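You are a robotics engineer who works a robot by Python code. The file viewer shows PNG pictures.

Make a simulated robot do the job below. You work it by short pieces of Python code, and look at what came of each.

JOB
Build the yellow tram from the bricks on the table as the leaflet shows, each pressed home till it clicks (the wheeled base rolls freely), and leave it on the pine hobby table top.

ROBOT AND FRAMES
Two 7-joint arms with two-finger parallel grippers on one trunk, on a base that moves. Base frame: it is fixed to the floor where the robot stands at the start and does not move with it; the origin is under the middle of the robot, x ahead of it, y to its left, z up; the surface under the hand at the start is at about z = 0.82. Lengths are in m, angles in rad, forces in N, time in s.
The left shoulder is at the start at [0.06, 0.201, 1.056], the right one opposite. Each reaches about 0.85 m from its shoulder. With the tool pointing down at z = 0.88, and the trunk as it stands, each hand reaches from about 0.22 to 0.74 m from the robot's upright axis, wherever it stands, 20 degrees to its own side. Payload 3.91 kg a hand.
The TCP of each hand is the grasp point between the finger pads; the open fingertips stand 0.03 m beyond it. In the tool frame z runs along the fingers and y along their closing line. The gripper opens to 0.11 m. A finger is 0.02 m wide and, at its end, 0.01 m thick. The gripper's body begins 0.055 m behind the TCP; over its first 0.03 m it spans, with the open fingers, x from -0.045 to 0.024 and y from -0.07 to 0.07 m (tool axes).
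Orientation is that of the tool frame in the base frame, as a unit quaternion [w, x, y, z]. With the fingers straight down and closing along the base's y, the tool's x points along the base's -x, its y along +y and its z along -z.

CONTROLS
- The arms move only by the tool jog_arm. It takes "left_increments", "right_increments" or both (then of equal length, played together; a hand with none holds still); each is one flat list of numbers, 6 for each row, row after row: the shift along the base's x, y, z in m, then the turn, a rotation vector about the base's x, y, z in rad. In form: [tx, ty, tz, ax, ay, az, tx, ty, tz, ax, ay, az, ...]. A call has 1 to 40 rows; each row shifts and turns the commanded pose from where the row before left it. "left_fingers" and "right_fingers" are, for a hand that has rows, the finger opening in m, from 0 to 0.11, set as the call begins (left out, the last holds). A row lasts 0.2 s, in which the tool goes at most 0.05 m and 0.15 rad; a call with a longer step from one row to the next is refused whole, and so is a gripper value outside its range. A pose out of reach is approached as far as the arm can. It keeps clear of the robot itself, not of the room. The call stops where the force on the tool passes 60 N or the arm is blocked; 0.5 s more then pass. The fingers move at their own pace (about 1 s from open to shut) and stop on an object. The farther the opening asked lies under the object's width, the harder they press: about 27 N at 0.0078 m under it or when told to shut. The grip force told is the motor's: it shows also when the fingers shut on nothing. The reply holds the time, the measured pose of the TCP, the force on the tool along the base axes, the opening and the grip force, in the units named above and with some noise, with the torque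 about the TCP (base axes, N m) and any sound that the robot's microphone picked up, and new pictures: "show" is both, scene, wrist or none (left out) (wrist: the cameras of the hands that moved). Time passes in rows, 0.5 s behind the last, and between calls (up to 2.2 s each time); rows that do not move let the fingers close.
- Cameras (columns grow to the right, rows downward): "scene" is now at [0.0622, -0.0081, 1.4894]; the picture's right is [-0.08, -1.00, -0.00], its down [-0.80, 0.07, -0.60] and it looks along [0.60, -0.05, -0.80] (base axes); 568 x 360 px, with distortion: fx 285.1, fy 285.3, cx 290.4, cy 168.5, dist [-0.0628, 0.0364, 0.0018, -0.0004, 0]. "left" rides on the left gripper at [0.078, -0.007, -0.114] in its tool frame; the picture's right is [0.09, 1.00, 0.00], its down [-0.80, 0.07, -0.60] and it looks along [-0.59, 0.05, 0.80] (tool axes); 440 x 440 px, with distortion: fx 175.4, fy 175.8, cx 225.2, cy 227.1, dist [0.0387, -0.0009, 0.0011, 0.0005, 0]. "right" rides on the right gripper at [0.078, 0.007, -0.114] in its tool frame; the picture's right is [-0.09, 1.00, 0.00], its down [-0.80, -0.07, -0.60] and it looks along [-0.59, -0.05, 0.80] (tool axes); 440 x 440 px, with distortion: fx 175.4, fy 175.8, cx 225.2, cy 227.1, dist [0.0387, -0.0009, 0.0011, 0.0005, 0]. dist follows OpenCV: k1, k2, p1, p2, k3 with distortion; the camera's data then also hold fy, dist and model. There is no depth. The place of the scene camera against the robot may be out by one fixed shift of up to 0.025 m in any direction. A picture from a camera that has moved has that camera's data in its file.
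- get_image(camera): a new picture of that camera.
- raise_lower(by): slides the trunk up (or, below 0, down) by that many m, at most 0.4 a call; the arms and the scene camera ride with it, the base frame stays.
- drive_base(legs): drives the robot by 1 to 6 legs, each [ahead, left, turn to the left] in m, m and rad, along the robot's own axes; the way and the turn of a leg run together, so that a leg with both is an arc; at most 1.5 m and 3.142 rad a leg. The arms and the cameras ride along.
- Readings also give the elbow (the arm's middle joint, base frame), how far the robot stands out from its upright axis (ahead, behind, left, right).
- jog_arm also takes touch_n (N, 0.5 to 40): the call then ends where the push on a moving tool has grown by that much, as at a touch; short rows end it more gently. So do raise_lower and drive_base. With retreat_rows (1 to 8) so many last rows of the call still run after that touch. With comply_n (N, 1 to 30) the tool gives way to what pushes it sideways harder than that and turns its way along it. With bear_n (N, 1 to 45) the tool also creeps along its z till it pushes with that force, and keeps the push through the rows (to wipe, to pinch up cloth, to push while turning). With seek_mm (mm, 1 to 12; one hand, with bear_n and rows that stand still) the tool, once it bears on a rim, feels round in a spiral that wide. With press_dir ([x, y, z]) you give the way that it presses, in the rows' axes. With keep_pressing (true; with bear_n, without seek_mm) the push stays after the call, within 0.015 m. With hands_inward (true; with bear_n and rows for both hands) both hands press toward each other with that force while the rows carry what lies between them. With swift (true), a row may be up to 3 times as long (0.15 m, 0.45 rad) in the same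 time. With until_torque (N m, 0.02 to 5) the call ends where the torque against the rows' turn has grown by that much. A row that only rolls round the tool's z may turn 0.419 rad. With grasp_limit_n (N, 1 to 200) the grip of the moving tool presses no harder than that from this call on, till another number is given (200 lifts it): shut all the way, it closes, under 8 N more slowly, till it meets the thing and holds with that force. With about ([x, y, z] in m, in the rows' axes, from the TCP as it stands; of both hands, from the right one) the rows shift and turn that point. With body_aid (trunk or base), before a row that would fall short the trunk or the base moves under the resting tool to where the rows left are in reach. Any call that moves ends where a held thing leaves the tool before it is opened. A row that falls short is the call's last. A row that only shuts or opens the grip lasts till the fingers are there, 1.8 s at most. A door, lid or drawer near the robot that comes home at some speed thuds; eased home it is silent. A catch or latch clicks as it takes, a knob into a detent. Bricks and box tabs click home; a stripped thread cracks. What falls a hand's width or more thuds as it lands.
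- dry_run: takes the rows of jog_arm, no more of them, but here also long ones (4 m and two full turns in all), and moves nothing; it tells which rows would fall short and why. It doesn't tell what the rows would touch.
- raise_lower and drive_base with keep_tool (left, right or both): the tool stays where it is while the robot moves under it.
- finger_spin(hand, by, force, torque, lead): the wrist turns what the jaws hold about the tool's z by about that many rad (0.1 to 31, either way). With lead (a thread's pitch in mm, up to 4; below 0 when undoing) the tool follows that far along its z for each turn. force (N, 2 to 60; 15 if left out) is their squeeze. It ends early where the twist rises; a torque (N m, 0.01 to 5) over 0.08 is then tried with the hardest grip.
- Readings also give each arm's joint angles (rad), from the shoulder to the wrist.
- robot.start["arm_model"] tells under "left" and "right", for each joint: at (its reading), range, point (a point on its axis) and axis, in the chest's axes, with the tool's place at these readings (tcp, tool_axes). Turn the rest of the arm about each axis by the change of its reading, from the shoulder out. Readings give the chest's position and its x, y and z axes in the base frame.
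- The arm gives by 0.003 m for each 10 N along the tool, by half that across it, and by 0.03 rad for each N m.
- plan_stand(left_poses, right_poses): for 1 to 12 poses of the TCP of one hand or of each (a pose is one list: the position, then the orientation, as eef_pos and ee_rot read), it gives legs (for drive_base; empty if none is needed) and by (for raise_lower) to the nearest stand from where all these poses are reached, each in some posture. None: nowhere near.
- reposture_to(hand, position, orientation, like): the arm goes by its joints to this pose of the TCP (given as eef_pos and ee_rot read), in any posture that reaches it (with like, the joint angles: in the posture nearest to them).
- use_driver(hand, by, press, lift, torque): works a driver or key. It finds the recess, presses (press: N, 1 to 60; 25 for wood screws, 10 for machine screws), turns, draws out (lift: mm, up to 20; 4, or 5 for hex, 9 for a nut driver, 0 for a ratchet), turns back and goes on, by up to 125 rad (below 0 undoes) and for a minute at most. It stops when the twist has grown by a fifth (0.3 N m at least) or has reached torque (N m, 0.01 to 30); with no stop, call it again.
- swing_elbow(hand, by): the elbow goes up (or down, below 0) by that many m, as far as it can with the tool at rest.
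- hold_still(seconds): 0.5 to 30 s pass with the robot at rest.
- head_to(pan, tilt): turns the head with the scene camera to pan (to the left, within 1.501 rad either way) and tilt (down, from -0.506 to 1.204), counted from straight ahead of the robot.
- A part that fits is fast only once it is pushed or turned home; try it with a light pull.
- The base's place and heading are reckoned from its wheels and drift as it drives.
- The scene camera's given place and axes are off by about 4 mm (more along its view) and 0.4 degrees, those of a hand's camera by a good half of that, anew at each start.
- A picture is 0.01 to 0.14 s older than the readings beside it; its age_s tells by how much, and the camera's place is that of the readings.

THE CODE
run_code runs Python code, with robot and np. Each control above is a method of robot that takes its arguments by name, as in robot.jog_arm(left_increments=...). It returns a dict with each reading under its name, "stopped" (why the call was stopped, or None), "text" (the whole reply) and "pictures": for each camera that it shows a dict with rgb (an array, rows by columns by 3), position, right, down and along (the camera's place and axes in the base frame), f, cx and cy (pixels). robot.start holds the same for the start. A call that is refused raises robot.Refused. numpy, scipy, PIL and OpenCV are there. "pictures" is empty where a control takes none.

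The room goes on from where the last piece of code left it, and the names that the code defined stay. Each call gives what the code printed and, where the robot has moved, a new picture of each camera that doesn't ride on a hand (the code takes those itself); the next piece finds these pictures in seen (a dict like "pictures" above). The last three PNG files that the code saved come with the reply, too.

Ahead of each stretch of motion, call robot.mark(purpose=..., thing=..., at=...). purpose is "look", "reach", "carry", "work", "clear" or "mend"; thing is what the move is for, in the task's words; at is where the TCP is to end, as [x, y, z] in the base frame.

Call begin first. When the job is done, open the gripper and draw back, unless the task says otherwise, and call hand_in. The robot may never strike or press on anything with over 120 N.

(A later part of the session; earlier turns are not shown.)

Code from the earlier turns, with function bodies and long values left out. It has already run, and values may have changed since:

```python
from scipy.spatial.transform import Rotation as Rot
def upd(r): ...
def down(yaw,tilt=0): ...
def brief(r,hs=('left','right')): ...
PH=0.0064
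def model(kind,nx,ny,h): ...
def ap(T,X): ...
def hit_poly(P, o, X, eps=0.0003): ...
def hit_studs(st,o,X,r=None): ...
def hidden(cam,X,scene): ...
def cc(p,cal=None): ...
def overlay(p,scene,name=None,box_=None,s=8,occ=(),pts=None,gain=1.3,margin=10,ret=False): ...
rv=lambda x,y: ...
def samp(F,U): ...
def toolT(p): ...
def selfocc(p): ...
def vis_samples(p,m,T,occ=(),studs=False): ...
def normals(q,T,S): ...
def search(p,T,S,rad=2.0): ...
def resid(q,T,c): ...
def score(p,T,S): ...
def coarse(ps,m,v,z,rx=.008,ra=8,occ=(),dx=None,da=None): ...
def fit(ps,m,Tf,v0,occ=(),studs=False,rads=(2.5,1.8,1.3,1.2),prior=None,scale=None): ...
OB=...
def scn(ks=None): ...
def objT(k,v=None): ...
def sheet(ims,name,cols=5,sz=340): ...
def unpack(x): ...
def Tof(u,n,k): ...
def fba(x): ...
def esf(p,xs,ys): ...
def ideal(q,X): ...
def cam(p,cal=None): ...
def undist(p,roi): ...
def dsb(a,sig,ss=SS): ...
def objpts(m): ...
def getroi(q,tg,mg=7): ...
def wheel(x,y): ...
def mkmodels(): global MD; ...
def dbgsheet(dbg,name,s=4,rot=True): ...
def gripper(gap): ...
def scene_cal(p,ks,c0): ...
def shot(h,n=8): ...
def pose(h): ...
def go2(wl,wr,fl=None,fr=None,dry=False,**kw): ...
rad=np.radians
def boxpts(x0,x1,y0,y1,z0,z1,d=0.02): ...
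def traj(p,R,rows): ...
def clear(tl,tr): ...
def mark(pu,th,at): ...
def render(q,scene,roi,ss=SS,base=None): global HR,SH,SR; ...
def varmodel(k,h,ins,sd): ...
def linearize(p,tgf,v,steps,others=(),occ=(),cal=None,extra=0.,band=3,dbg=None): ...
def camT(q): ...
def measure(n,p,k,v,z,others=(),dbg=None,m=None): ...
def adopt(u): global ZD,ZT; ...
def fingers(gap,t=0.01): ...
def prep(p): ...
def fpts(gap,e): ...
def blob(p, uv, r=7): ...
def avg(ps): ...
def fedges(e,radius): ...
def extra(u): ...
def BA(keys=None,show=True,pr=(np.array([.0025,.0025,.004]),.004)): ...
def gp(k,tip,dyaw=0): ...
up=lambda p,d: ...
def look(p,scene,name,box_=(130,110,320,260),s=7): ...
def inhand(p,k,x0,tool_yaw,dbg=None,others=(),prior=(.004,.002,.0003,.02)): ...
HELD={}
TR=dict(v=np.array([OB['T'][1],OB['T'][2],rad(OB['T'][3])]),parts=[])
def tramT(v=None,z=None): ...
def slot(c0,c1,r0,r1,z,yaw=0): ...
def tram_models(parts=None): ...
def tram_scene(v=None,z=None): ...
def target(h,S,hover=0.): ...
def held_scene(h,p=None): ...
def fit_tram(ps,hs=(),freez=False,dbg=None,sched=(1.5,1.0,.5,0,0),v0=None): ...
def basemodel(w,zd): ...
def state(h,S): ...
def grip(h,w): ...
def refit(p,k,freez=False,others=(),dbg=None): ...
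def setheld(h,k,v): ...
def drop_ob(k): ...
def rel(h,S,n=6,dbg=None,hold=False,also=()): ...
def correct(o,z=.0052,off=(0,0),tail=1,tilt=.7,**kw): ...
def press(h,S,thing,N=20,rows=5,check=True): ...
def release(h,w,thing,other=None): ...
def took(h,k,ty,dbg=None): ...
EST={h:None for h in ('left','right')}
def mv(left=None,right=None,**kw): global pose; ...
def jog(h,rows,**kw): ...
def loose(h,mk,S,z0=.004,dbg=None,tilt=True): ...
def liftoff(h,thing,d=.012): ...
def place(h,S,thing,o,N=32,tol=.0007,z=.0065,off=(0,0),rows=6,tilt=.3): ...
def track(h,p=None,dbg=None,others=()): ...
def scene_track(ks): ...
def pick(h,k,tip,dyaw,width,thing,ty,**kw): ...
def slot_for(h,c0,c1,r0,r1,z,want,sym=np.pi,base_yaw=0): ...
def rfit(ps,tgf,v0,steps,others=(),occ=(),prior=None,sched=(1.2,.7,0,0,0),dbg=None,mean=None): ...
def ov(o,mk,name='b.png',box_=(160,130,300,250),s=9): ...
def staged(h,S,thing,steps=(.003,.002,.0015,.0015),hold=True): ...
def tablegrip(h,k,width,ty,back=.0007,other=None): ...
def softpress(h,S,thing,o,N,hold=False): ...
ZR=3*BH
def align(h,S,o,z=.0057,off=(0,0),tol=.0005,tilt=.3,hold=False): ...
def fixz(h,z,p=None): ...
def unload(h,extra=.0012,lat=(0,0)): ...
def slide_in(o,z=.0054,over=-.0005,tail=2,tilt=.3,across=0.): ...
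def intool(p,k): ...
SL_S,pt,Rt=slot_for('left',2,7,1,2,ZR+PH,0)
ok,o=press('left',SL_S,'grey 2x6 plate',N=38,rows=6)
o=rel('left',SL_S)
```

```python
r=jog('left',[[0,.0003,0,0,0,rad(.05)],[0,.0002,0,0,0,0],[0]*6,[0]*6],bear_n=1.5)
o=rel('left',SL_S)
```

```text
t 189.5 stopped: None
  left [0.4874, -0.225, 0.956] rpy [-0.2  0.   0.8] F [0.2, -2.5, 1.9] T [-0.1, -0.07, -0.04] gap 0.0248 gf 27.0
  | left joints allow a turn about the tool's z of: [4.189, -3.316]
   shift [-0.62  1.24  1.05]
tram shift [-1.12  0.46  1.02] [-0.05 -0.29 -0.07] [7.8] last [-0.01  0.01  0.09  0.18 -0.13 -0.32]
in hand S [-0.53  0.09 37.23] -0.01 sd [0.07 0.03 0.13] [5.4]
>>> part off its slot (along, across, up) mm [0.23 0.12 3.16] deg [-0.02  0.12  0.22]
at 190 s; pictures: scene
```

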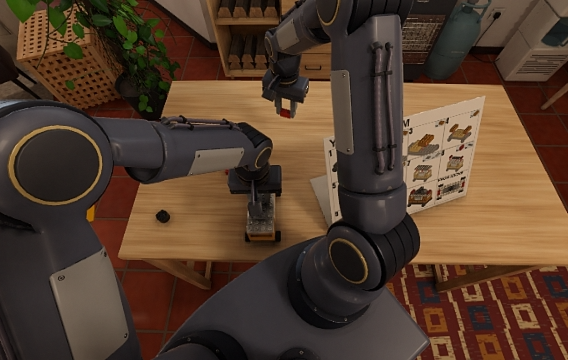

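```python
ok,o=press('left',SL_S,'grey 2x6 plate',N=38,rows=6); print(ok); ov(o,'p26',box_=(130,90,330,300),s=6)
```

```text
t 190.9 stopped: None
  left [0.4905, -0.2248, 0.9524] rpy [-0.1 -0.3  0.9] F [-0.8, 0.2, 37.7] T [0.04, 0.05, -0.09] gap 0.0248 gf 26.4
  | left joints allow a turn about the tool's z of: [4.189, -3.491]
  | heard: click
   shift [ 1.89 -2.28 -4.44]
tram shift [ 1.99 -1.77  0.45] [-0.04 -0.02  0.  ] [7.4] last [-0.01 -0.01  0.09 -0.14 -0.12 -0.55]
in hand S [-1.02  0.11 38.09] -0.01 sd [0.05 0.03 0.08] [5.7]
>>> part off its slot (along, across, up) mm [ 0.75  0.02 -1.56] deg [-0.21 -0.29  0.09]
True
at 191 s; pictures: scene, b.png
```

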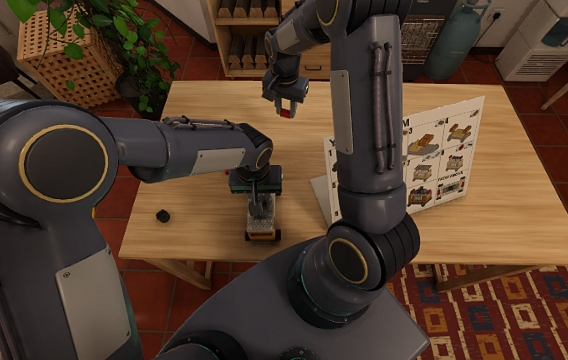

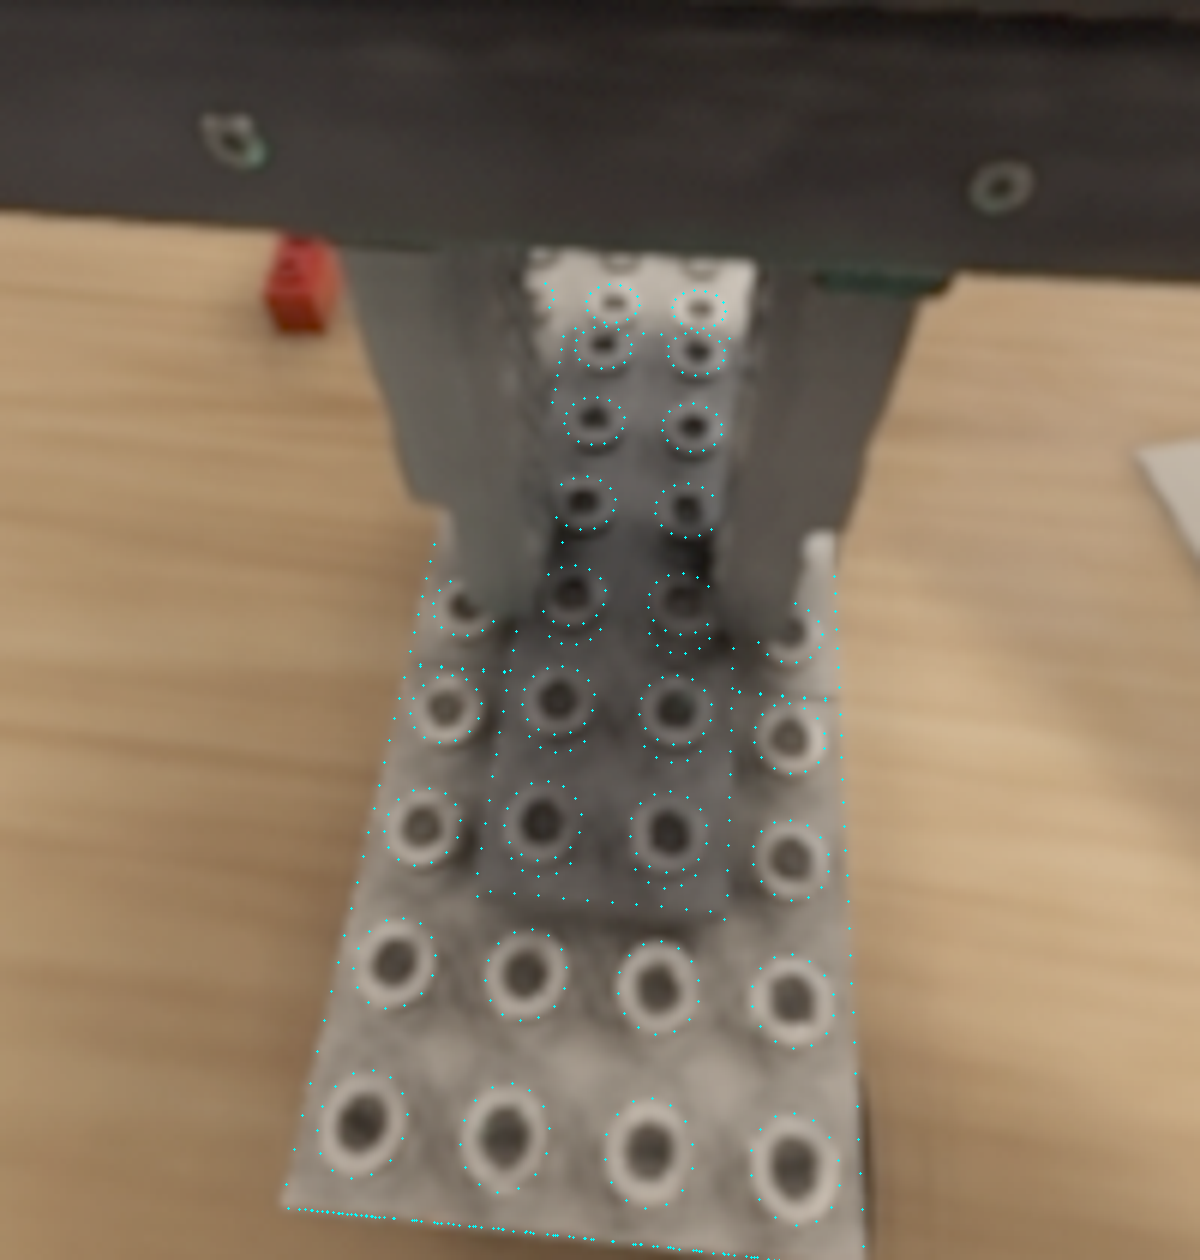

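```python
TR['parts'].append(('p26',SL_S)); HELD.pop('left')
release('left',.05,'grey 2x6 plate'); EST['left']=None
pL=pose('left')[0]
g,R=gp('M',.0085,-90); mark('reach','red 1x2 brick',g)
mv(left=[(up(pL,.025),None),((.56,-.16,.975),down(rad(-42))),((.615,-.12,.935),down(rad(-75))),(up(g,.033),R)],tail=1)
pl=shot('left'); refit(pl,'M'); refit(pl,'M',freez=True); look(pl,scn('M'),'b.png')
```

```text
t 191.7 stopped: None
  left [0.4893, -0.2263, 0.9546] rpy [ 0.1 -0.3  1. ] F [0.6, -4.0, 14.3] T [0.24, 0.05, 0.03] gap 0.0489 gf 0.1
  | left joints allow a turn about the tool's z of: [4.189, -3.316]
rows 14 leaflet 0.068 hands 0.057 
t 194.9 stopped: None
  left [0.6336, -0.1096, 0.8845] rpy [  0.    0.  -84.6] F [-0.1, -0.7, -0.4] T [-0.03, 0.02, 0.05] gap 0.0496 gf 0.0
  | left joints allow a turn about the tool's z of: [2.094, -4.887]
    left at [ 0.632  -0.1104  0.8848] err mm [-1.1  2.3 -6. ] [0.1  0.07 0.06] elbow [0.3868, 0.0057, 1.2537] q [-0.387, 1.363, 0.37, 1.14, -0.812, 1.025, -1.026]
    left reads off by mm [-1.1  2.3 -6. ] deg [0.1  0.07 0.06]
M [ 0.6329 -0.1117] 5.28 [] moved [-0.21  0.94] [3.9]
M [ 0.6333 -0.1132] 5.2 [0.8164] moved [ 0.35 -1.51] [3.9]
at 195 s; pictures: scene, b.png
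```

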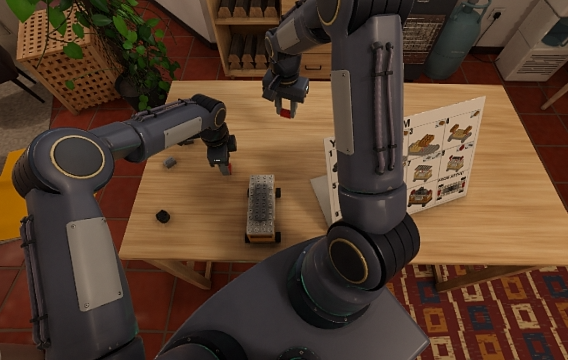

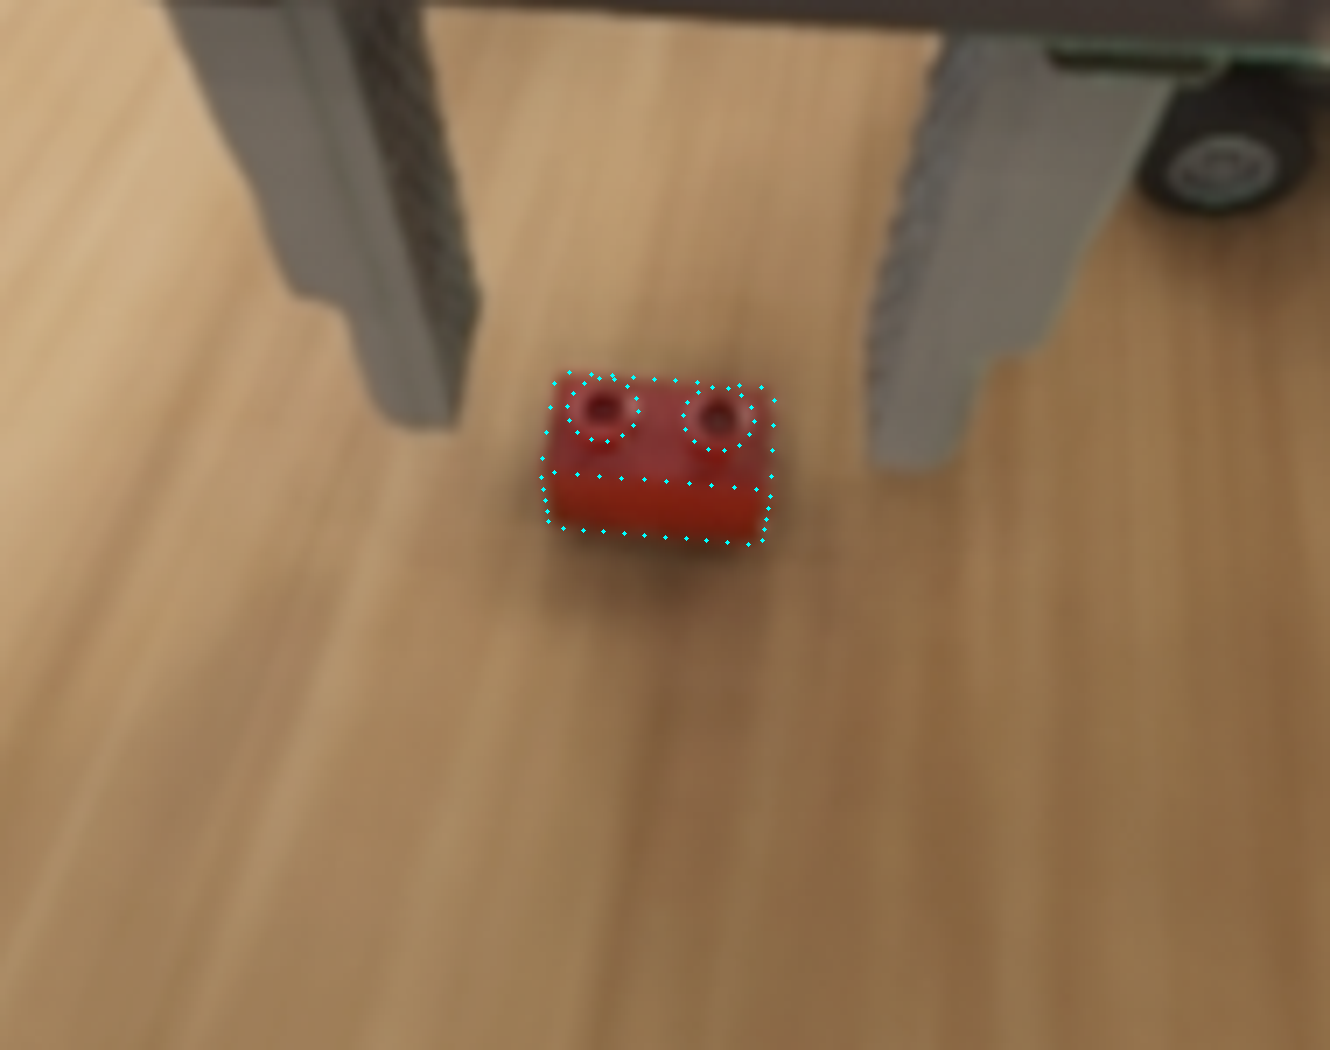

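```python
OB['M'][1:]=[.6331,-.1122,5.25]
pl=pick('left','M',.0085,-90,.032,'red 1x2 brick',np.pi/2); look(pl,held_scene('left',pl),'b.png')
```

```text
rows 1 leaflet 0.121 hands 0.061 
t 195.6 stopped: None
  left [0.6333, -0.1127, 0.8574] rpy [ -0.2   0.  -84.9] F [-0.2, 0.5, 0.1] T [0.0, -0.02, -0.01] gap 0.0496 gf 0.0
  | left joints allow a turn about the tool's z of: [2.094, -4.887]
    left at [ 0.632  -0.1104  0.8848] err mm [-1.1  1.8 27. ] [0.1  0.07 0.19] elbow [0.396, 0.0014, 1.2342] q [-0.387, 1.421, 0.353, 1.115, -0.824, 0.99, -1.03]
    left reads off by mm [-0.9 -2.  -2.2] deg [ 0.18  0.19 -0.16]
t 196.3 stopped: None
  left [0.6335, -0.1123, 0.8578] rpy [  0.3  -0.  -85. ] F [0.8, -0.1, -0.1] T [-0.01, 0.02, -0.04] gap 0.0306 gf 26.9
  | left joints allow a turn about the tool's z of: [2.094, -4.887]
expected [ 0.7  0.9 37.1]
in hand M [ 0.82  0.07 37.84] 90.12 sd [0.28 0.07 0.48] [3.3]
at 196 s; pictures: scene, b.png
```

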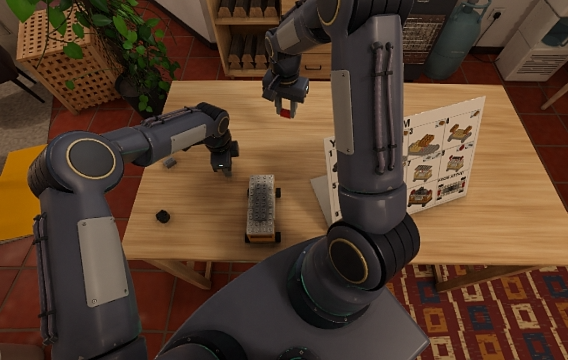

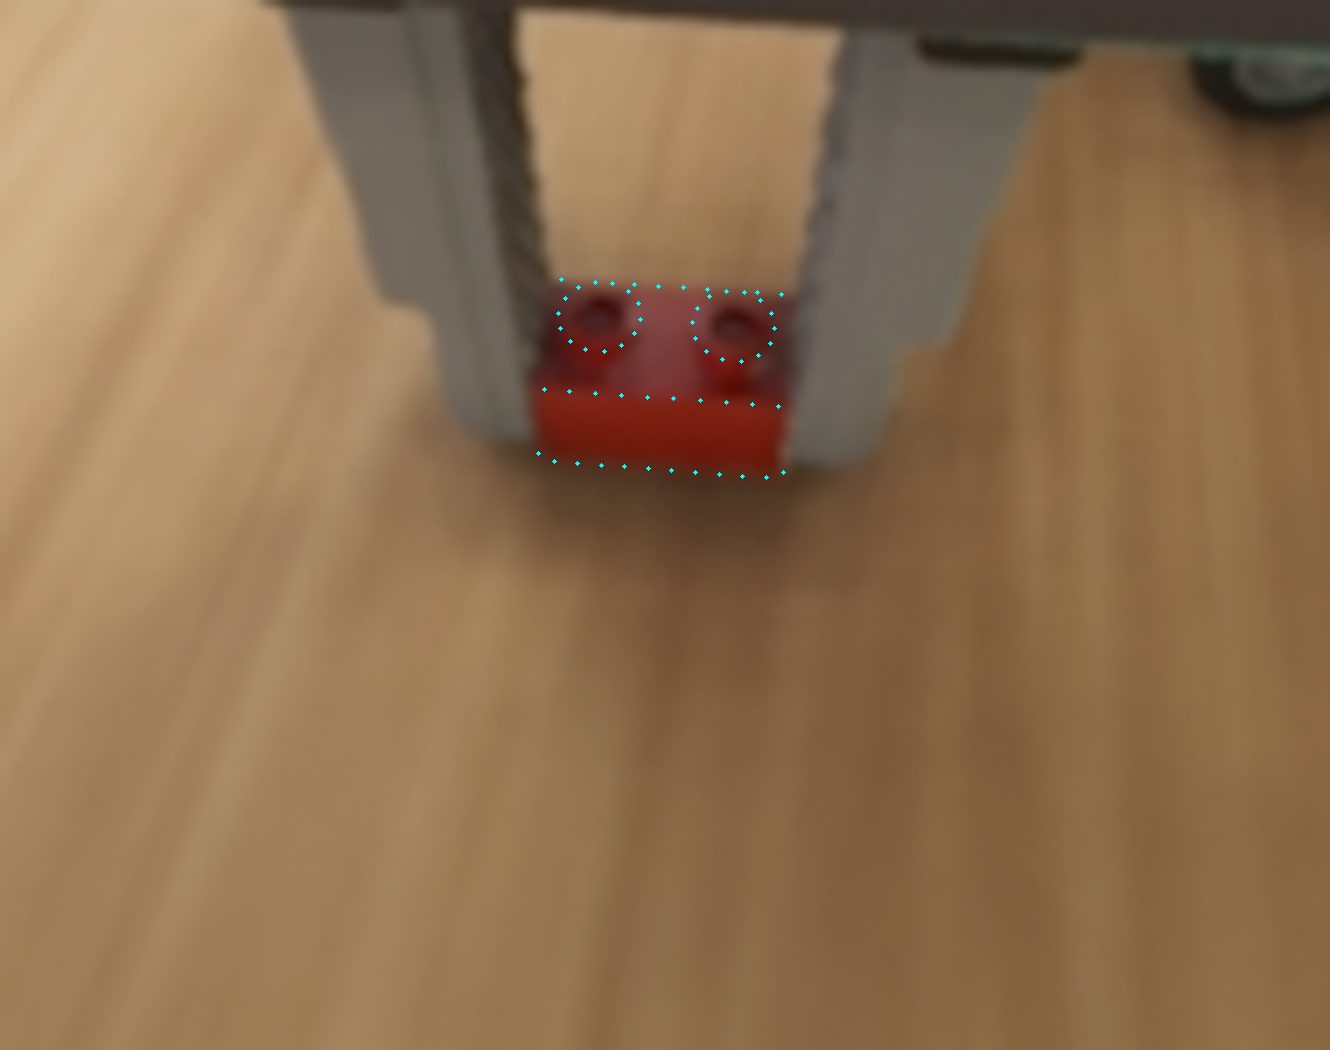

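```python
SL_M,pt,Rt=slot_for('left',0,0,1,2,ZR+PH,0,base_yaw=np.pi/2); print(pt)
mark('carry','red 1x2 brick',pt); EST['left']=None
pL=pose('left')[0]
mv(left=[(up(pL,.03),None),((.55,-.115,.95),down(rad(-52))),((.455,-.175,.98),down(rad(-14))),(pt+[0,.004,.02],Rt),(pt+[0,0,.012],Rt)],tail=2)
o=rel('left',SL_M); ov(o,'b12',box_=(130,90,330,260),s=6)
```

```text
[ 0.41906705 -0.22779106  0.95334056]
rows 14 leaflet 0.095 hands 0.060 
t 199.6 stopped: None
  left [0.4216, -0.2275, 0.9669] rpy [-0.1  0.1  0.3] F [0.9, -0.7, 0.1] T [-0.01, 0.01, 0.03] gap 0.0306 gf 26.8
  | left joints allow a turn about the tool's z of: [4.363, -3.142]
    left at [ 0.4211 -0.2265  0.9655] err mm [2.  1.3 0.2] [-0.39  0.25 -0.17] elbow [0.2788, -0.0935, 1.4214] q [-0.881, 0.862, 0.115, 1.972, -0.468, 0.66, 0.782]
    left reads off by mm [2.  1.3 0.2] deg [-0.39  0.25 -0.17]
tram shift [-4.15  2.33 -1.09] [ 0.1  -0.2   0.41] [4.8] last [-0.04  0.01 -0.12 -0.38 -0.08 -1.39]
in hand M [ 0.62  0.13 37.89] 90.41 sd [0.26 0.07 0.42] [3.7]
>>> part off its slot (along, across, up) mm [ 6.07 -1.36 13.26] deg [-0.18 -0.15  0.02]
at 200 s; pictures: scene, b.png
```

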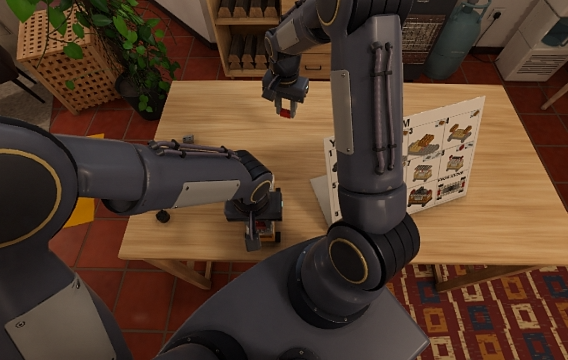

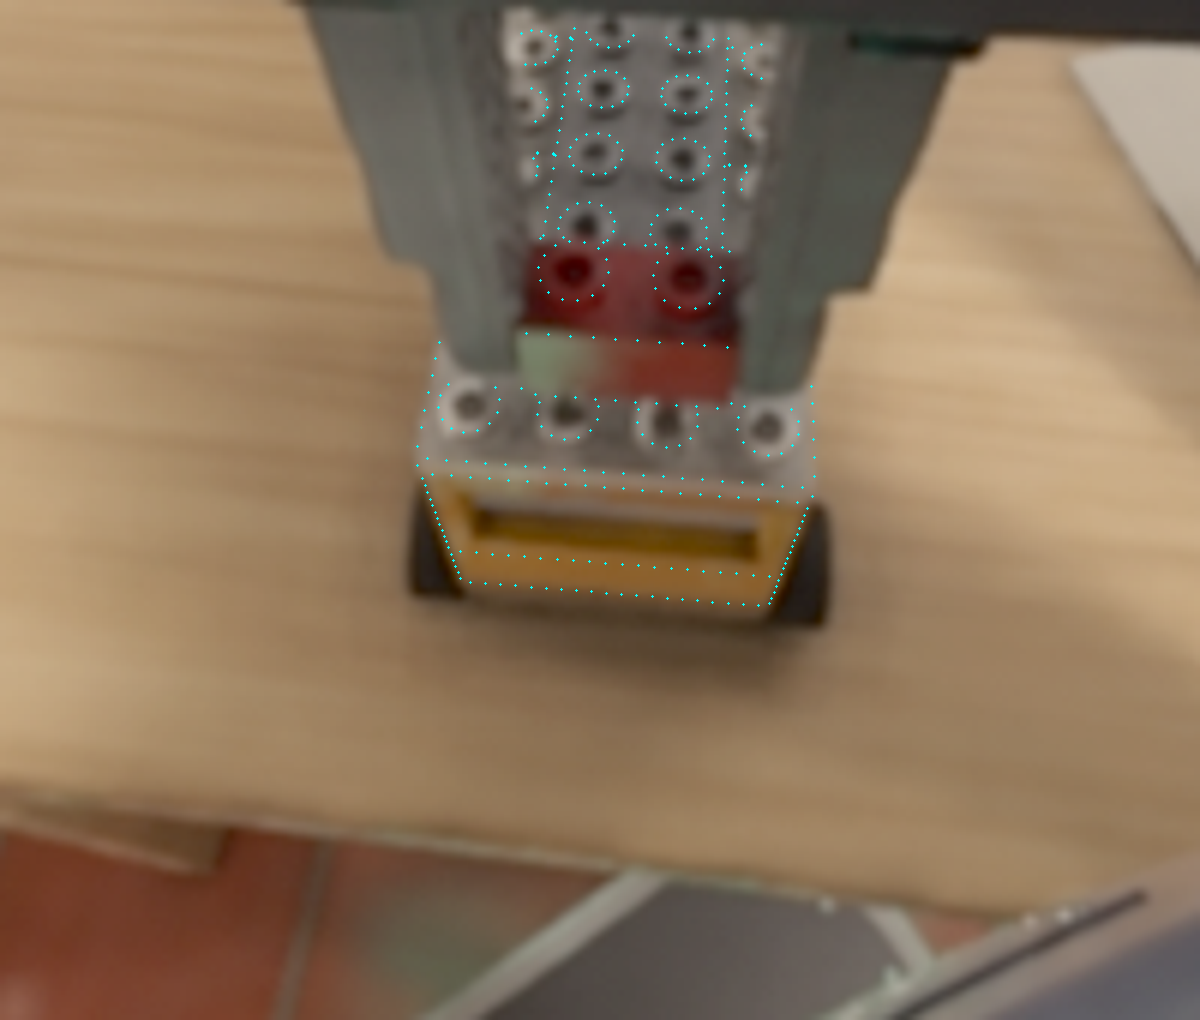

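```python
correct(o,z=.0058,off=(-.0003,0),tilt=.3,tail=2); o=rel('left',SL_M)
```

```text
t 200.5 stopped: None
  left [0.4156, -0.2237, 0.96] rpy [-0.2  0.1  0.3] F [-1.1, 0.1, -0.4] T [-0.01, -0.03, -0.04] gap 0.0306 gf 27.8
  | left joints allow a turn about the tool's z of: [4.363, -3.142]
   shift [-5.85  0.87 -5.6 ]
tram shift [ 0.62 -0.96  0.54] [-0.05 -0.2   0.38] [3.8] last [ 0.04  0.01 -0.05 -0.13  0.05 -0.5 ]
in hand M [ 0.62  0.13 37.95] 90.21 sd [0.22 0.07 0.37] [2.5]
>>> part off its slot (along, across, up) mm [0.18 0.84 5.94] deg [-0.12 -0.2  -0.26]
at 201 s; pictures: scene
```

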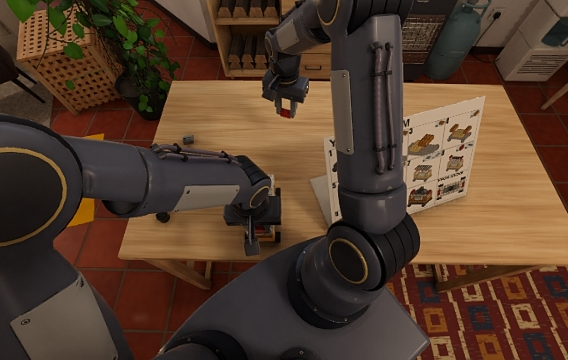

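```python
correct(o,z=.0052,off=(-.0003,.0002),tilt=0,tail=2); o=rel('left',SL_M)
e=o['e']
if -.0007<e[0]<.0002 and -.0003<e[1]<.0006:
    ok,o=press('left',SL_M,'red 1x2 brick',N=9,rows=6); print(ok)
ov(o,'b12',box_=(130,90,330,260),s=6)
```

```text
t 201.2 stopped: None
  left [0.4136, -0.2264, 0.9597] rpy [0.2 0.2 0.8] F [0.1, 0.2, -0.4] T [0.01, 0.04, -0.03] gap 0.0306 gf 26.6
  | left joints allow a turn about the tool's z of: [4.363, -3.142]
   shift [-0.86 -1.48 -1.14]
tram shift [ 0.6   0.19 -0.08] [ 0.03 -0.2   0.41] [3.9] last [ 0.03 -0.01 -0.04  0.17  0.09 -0.33]
in hand M [ 0.52  0.11 37.99] 90.15 sd [0.25 0.08 0.41] [2.7]
>>> part off its slot (along, across, up) mm [-0.83 -0.25  5.36] deg [ 0.43 -0.15  0.27]
at 201 s; pictures: scene, b.png
```

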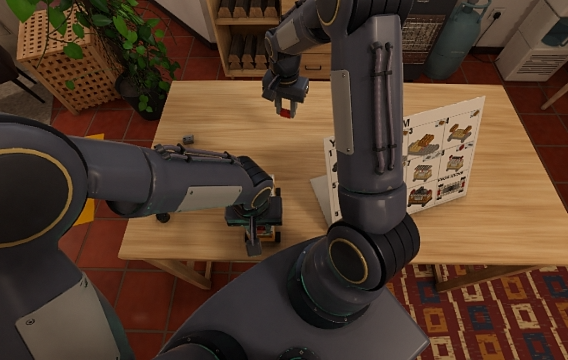

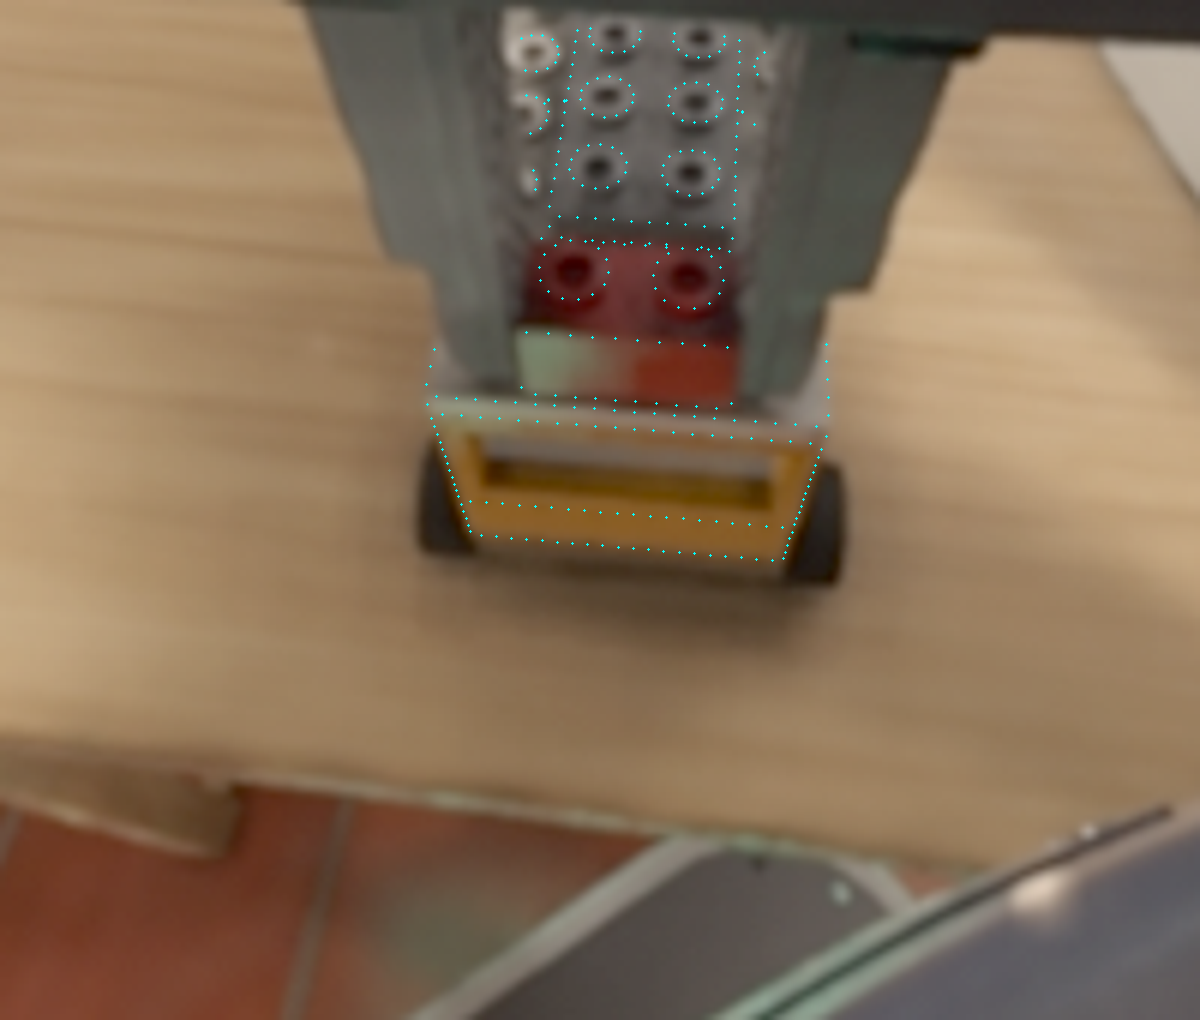

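```python
jog('left',[[.0005,.0003,-.0005,0,0,0],[0]*6]); o=rel('left',SL_M)
e=o['e']
if -.0007<e[0]<.0004 and -.0004<e[1]<.0006:
    ok,o=press('left',SL_M,'red 1x2 brick',N=9,rows=6); print(ok)
ov(o,'b12',box_=(130,90,330,260),s=6)
```

```text
t 201.8 stopped: None
  left [0.4151, -0.2249, 0.9583] rpy [0.2 0.2 0.8] F [-1.7, -0.4, -0.2] T [-0.01, 0.02, 0.02] gap 0.0306 gf 26.8
  | left joints allow a turn about the tool's z of: [4.363, -3.142]
   shift [-0.19  1.78 -1.11]
tram shift [-0.17  1.31 -0.46] [-0.06 -0.26  0.36] [3.9] last [ 0.04 -0.01 -0.02  0.12  0.12  0.04]
in hand M [ 0.49  0.09 38.  ] 90.26 sd [0.24 0.08 0.4 ] [2.7]
>>> part off its slot (along, across, up) mm [-0.34  0.35  4.63] deg [ 0.37 -0.11  0.43]
t 203.3 stopped: None
  left [0.4163, -0.2255, 0.9536] rpy [0.2 0.1 0.9] F [0.3, 2.3, 11.2] T [0.09, 0.05, -0.02] gap 0.0306 gf 26.6
  | left joints allow a turn about the tool's z of: [4.363, -3.142]
  | heard: click
   shift [ 1.44  0.11 -4.75]
tram shift [ 1.46  0.76 -0.35] [-0.01 -0.26  0.4 ] [4.0] last [ 0.06 -0.01 -0.07  0.25  0.65 -1.11]
in hand M [ 0.6   0.14 37.89] 90.49 sd [0.21 0.07 0.34] [3.5]
>>> part off its slot (along, across, up) mm [-0.11  0.13 -0.12] deg [ 0.52 -0.18  0.69]
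True
at 203 s; pictures: scene, b.png
```

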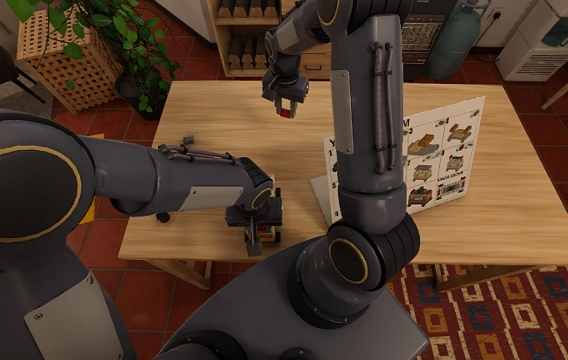

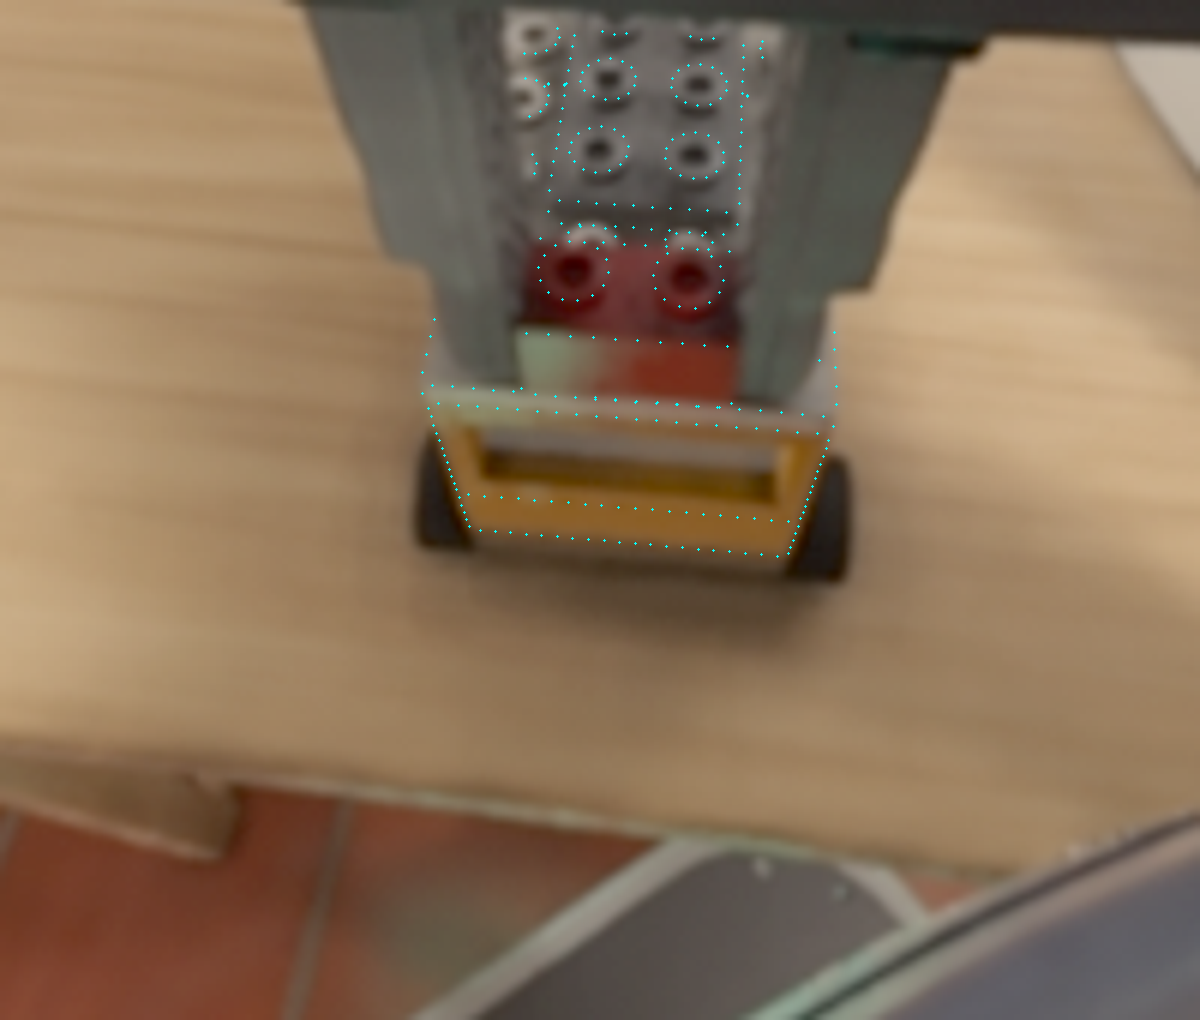

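```python
TR['parts'].append(('b12',SL_M)); HELD.pop('left')
release('left',.05,'red 1x2 brick'); EST['left']=None; EST['right']=None
pL=pose('left')[0]
SL_E,pt,Rt=slot_for('right',9,9,1,2,ZR+PH,0,base_yaw=np.pi/2); print(pt)
def gslope(k,dyaw,tip=.005):
    g,R=gp(k,tip,dyaw); a=rad(OB[k][3]); return g-.003*np.array([np.cos(a),np.sin(a),0]),R
g,R=gslope('O',-180)
mark('carry','red 1x2 brick',pt)
kw=dict(left=[(up(pL,.032),None),((.49,-.11,.99),down(rad(-42))),((.60,.03,.95),down(rad(-100))),(up(g,.037),R)],
   right=[((.66,-.25,.982),down(rad(-8))),(pt+[.006,0,.022],Rt),(pt+[0,0,.012],Rt)],late='right',tail=2)
mv(dry=True,**kw)
mv(**kw)
pl=shot('left'); refit(pl,'O'); refit(pl,'O',freez=True); look(pl,scn('O'),'a.png')
o=rel('right',SL_E); ov(o,'b12',box_=(130,100,330,300),s=6)
```

```text
t 204.3 stopped: None
  left [0.4152, -0.2238, 0.9545] rpy [0.3 0.2 0.9] F [-0.4, 0.3, 0.5] T [0.03, 0.0, 0.01] gap 0.0505 gf 0.1
  | left joints allow a turn about the tool's z of: [4.363, -3.142]
[ 0.55859835 -0.22337679  0.95384997]
rows 22 leaflet 0.058 hands 0.134 
rows 22 leaflet 0.058 hands 0.134 
t 209.8 stopped: None
  left [0.6579, 0.077, 0.8921] rpy [  -0.3   -0.7 -137.1] F [0.4, -0.9, 0.0] T [-0.02, -0.02, -0.03] gap 0.0505 gf 0.1
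  right [0.559, -0.2224, 0.9677] rpy [0.1 0.1 0.6] F [-0.4, -0.1, -0.1] T [0.01, 0.03, 0.02] gap 0.0308 gf 26.9
  | left joints allow a turn about the tool's z of: [0.698, -5.76]
  | right joints allow a turn about the tool's z of: [3.316, -4.712]
    left at [0.6568 0.0762 0.893 ] err mm [-3.2 -1.2  1.6] [-0.02  0.68 -0.1 ] elbow [0.3659, 0.0861, 1.2029] q [-0.099, 1.419, 0.501, 0.789, -0.904, 1.239, -2.363]
    right at [ 0.5594 -0.2233  0.9673] err mm [0.8 0.1 1.5] [ 0.25  0.19 -0.22] elbow [0.4709, -0.3631, 1.4422] q [-0.398, 0.539, -0.344, 2.14, -0.335, 0.548, 0.993]
    arm-leaflet 0.175
    left reads off by mm [-3.2 -1.2  1.6] deg [-0.02  0.68 -0.1 ]
    right reads off by mm [0.8 0.1 1.5] deg [ 0.25  0.19 -0.22]
O [0.6599 0.0765] 42.88 [] moved [-2.37 -2.98] [3.4]
O [0.6594 0.0759] 42.81 [0.8177] moved [-0.46 -0.51] [3.4]
tram shift [ 1.42 -0.89 -0.81] [-0.02  0.15  0.03] [6.4] last [-0.   -0.03  0.02 -0.28 -0.39 -0.35]
in hand E [-0.31 -0.19 39.05] 90.34 sd [0.22 0.08 0.37] [4.7]
>>> part off its slot (along, across, up) mm [-0.24  1.14 13.57] deg [0.1  0.16 0.15]
at 210 s; pictures: scene, a.png, b.png
```

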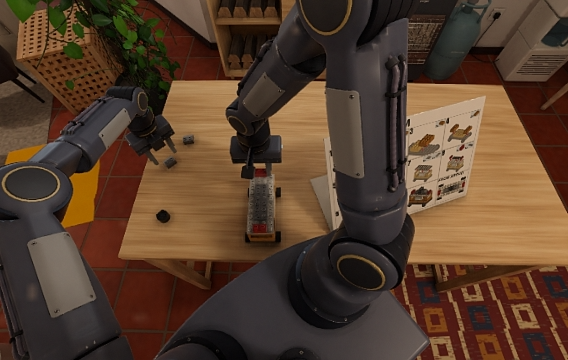

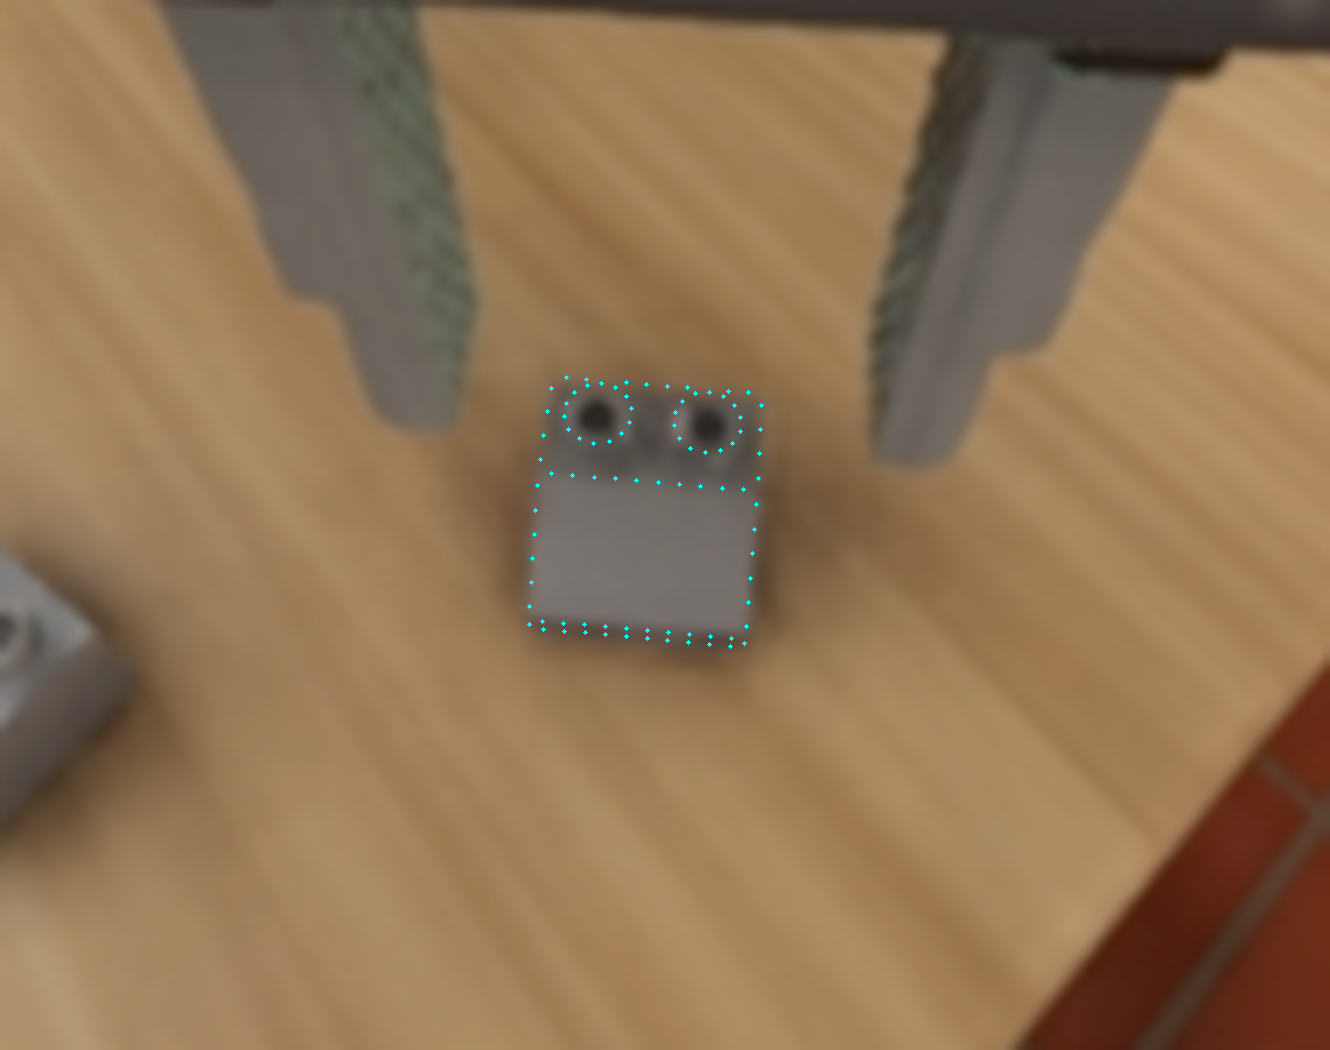

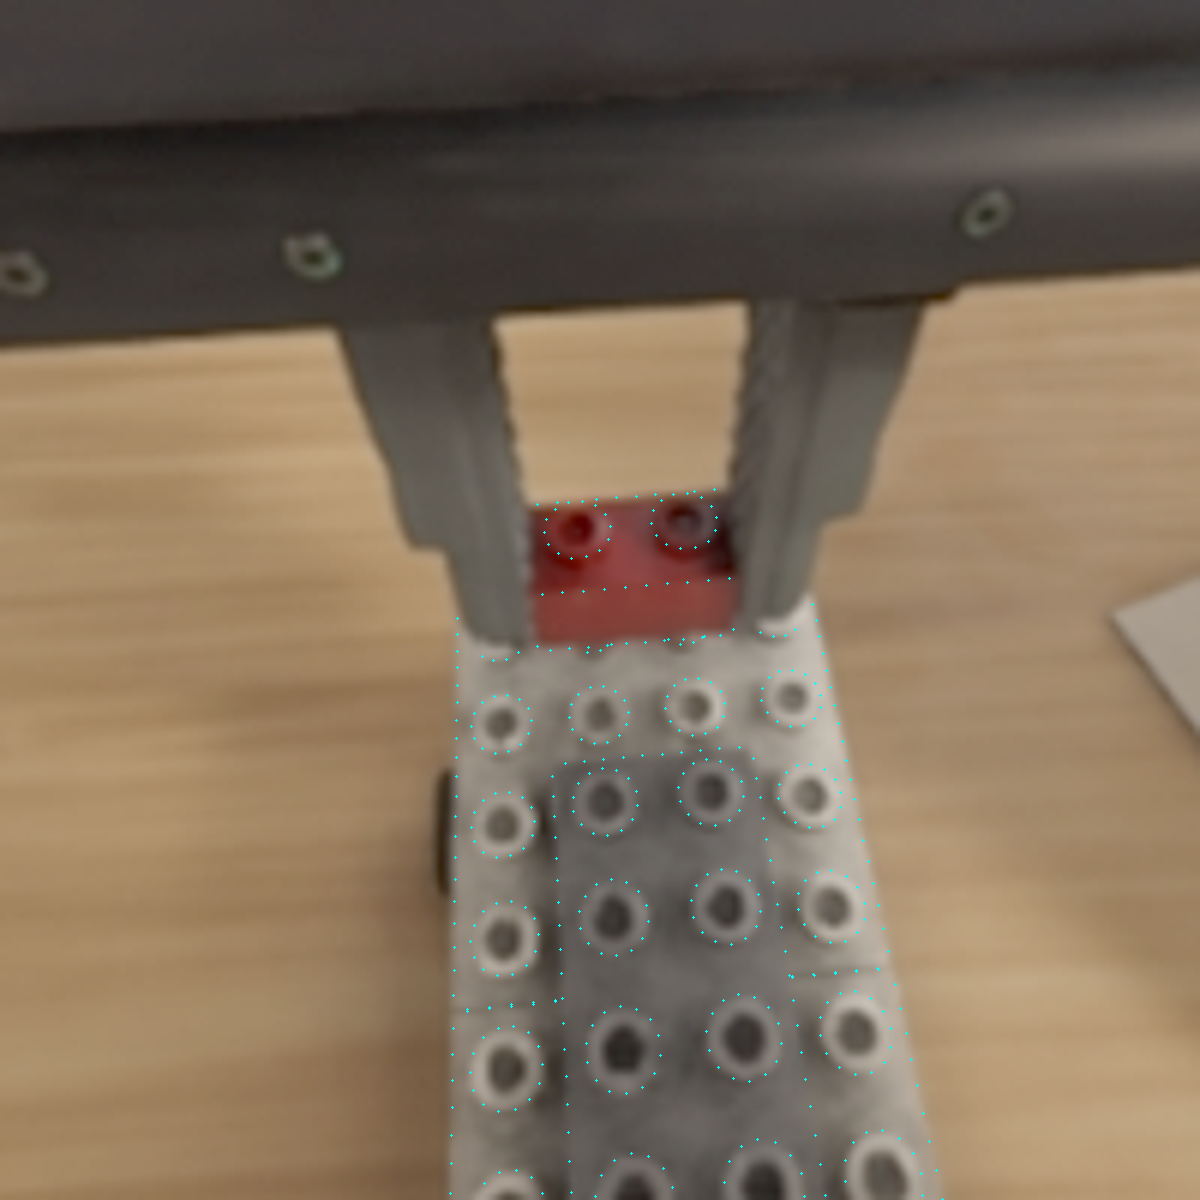

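```python
fixz('right',.0386); o=rel('right',SL_E,hold=True)
def crows(o,z,off=(0,0),tilt=.3):
    a=-o['a']*[tilt,tilt,1]; tcp=toolT(o['p'])[:3,3]; b=o['B'][:3,3]
    d=-o['e']+o['W'][:3,:3]@[off[0],off[1],z]+np.cross(a,tcp-b)
    lat=np.r_[d[:2],0,a]; dn=np.array([0,0,d[2],0,0,0]); return [lat*.7+dn*.4,lat*.3+dn*.6]
def grows(p,g,R):
    T=toolT(p); d=g-T[:3,3]; a=(R*Rot.from_matrix(T[:3,:3]).inv()).as_rotvec()
    lat=np.r_[d[:2],0,a]; dn=np.array([0,0,d[2],0,0,0]); return [lat*.8+dn*.5,lat*.2+dn*.5]
def both(L,Rr,tail=2,**kw):
    n=max(len(L),len(Rr))+tail; f=lambda X:[float(x) for x in np.ravel(list(X)+[np.zeros(6)]*(n-len(X)))]
    EST['left']=EST['right']=None
    r=upd(robot.jog_arm(left_increments=f(L),right_increments=f(Rr),**kw)); brief(r); return r
g,R=gslope('O',-180)
both(grows(pl,g,R),crows(o,.0057))
pl=shot('left'); refit(pl,'O'); print(np.round(intool(pl,'O')*1e3,2))
o=rel('right',SL_E,hold=True)
```

```text
in hand E [-0.04 -0.15 38.61] 90.16 sd [0.06 0.08 0.05] [5.0]
tram shift [ 0.04 -0.17 -0.8 ] [ 0.01  0.17 -0.02] [6.2] last [-0.   -0.01  0.03 -0.07 -0.28 -0.09]
>>> part off its slot (along, across, up) mm [-0.52  1.17 14.  ] deg [ 0.09  0.21 -0.04]
t 210.7 stopped: None
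  left [0.6598, 0.0754, 0.8541] rpy [ 2.000e-01 -1.000e-01 -1.369e+02] F [0.0, -0.1, -0.5] T [0.01, 0.02, 0.0] gap 0.0505 gf 0.1
  right [0.559, -0.2237, 0.9571] rpy [ 0.1 -0.2  1.1] F [0.0, -0.5, -0.5] T [0.02, 0.0, -0.01] gap 0.0308 gf 26.3
  | left joints allow a turn about the tool's z of: [0.698, -5.76]
  | right joints allow a turn about the tool's z of: [3.316, -4.712]
O [0.66  0.076] 42.68 [] moved [ 0.17 -0.44] [5.0]
[ 1.33  0.6  31.49]
tram shift [-1.17 -1.54  1.  ] [ 0.05  0.14 -0.08] [6.2] last [-0.   -0.01  0.05 -0.01 -1.13  0.81]
>>> part off its slot (along, across, up) mm [0.04 0.01 4.37] deg [-0.03 -0.13  0.49]
at 211 s; pictures: scene
```

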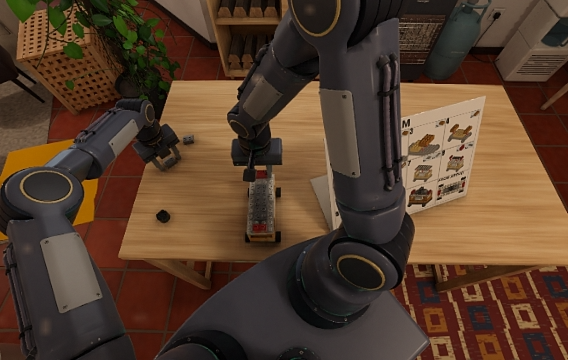

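```python
v_=refit(pl,'O',freez=True); print(np.round((np.linalg.inv(toolT(pl))@np.r_[v_[0],v_[1],v_[3],1])[:3]*1e3,2))
mark('work','red 1x2 brick',target('right',SL_E)[0])
r=jog('right',[[0]*6]*6,bear_n=9); o=rel('right',SL_E,hold=True); ov(o,'b12',box_=(130,100,330,300),s=6)
```

```text
O [0.6611 0.077 ] 42.83 [0.8228] moved [1.07 1.04] [5.3]
[ 2.82  0.58 28.07]
t 212.1 stopped: None
  right [0.5591, -0.2231, 0.9538] rpy [-0.  -0.2  1.1] F [-0.5, -1.6, 8.2] T [-0.07, 0.0, -0.05] gap 0.0308 gf 27.3
  | right joints allow a turn about the tool's z of: [3.316, -4.712]
  | heard: click
   shift [ 0.09  1.65 -5.66]
tram shift [-0.24  1.49  0.26] [ 0.   -0.01 -0.02] [6.1] last [-0.01  0.01 -0.04 -0.06  0.83  0.46]
>>> part off its slot (along, across, up) mm [ 0.35  0.02 -0.55] deg [ 0.13 -0.29  0.36]
at 212 s; pictures: scene, b.png
```

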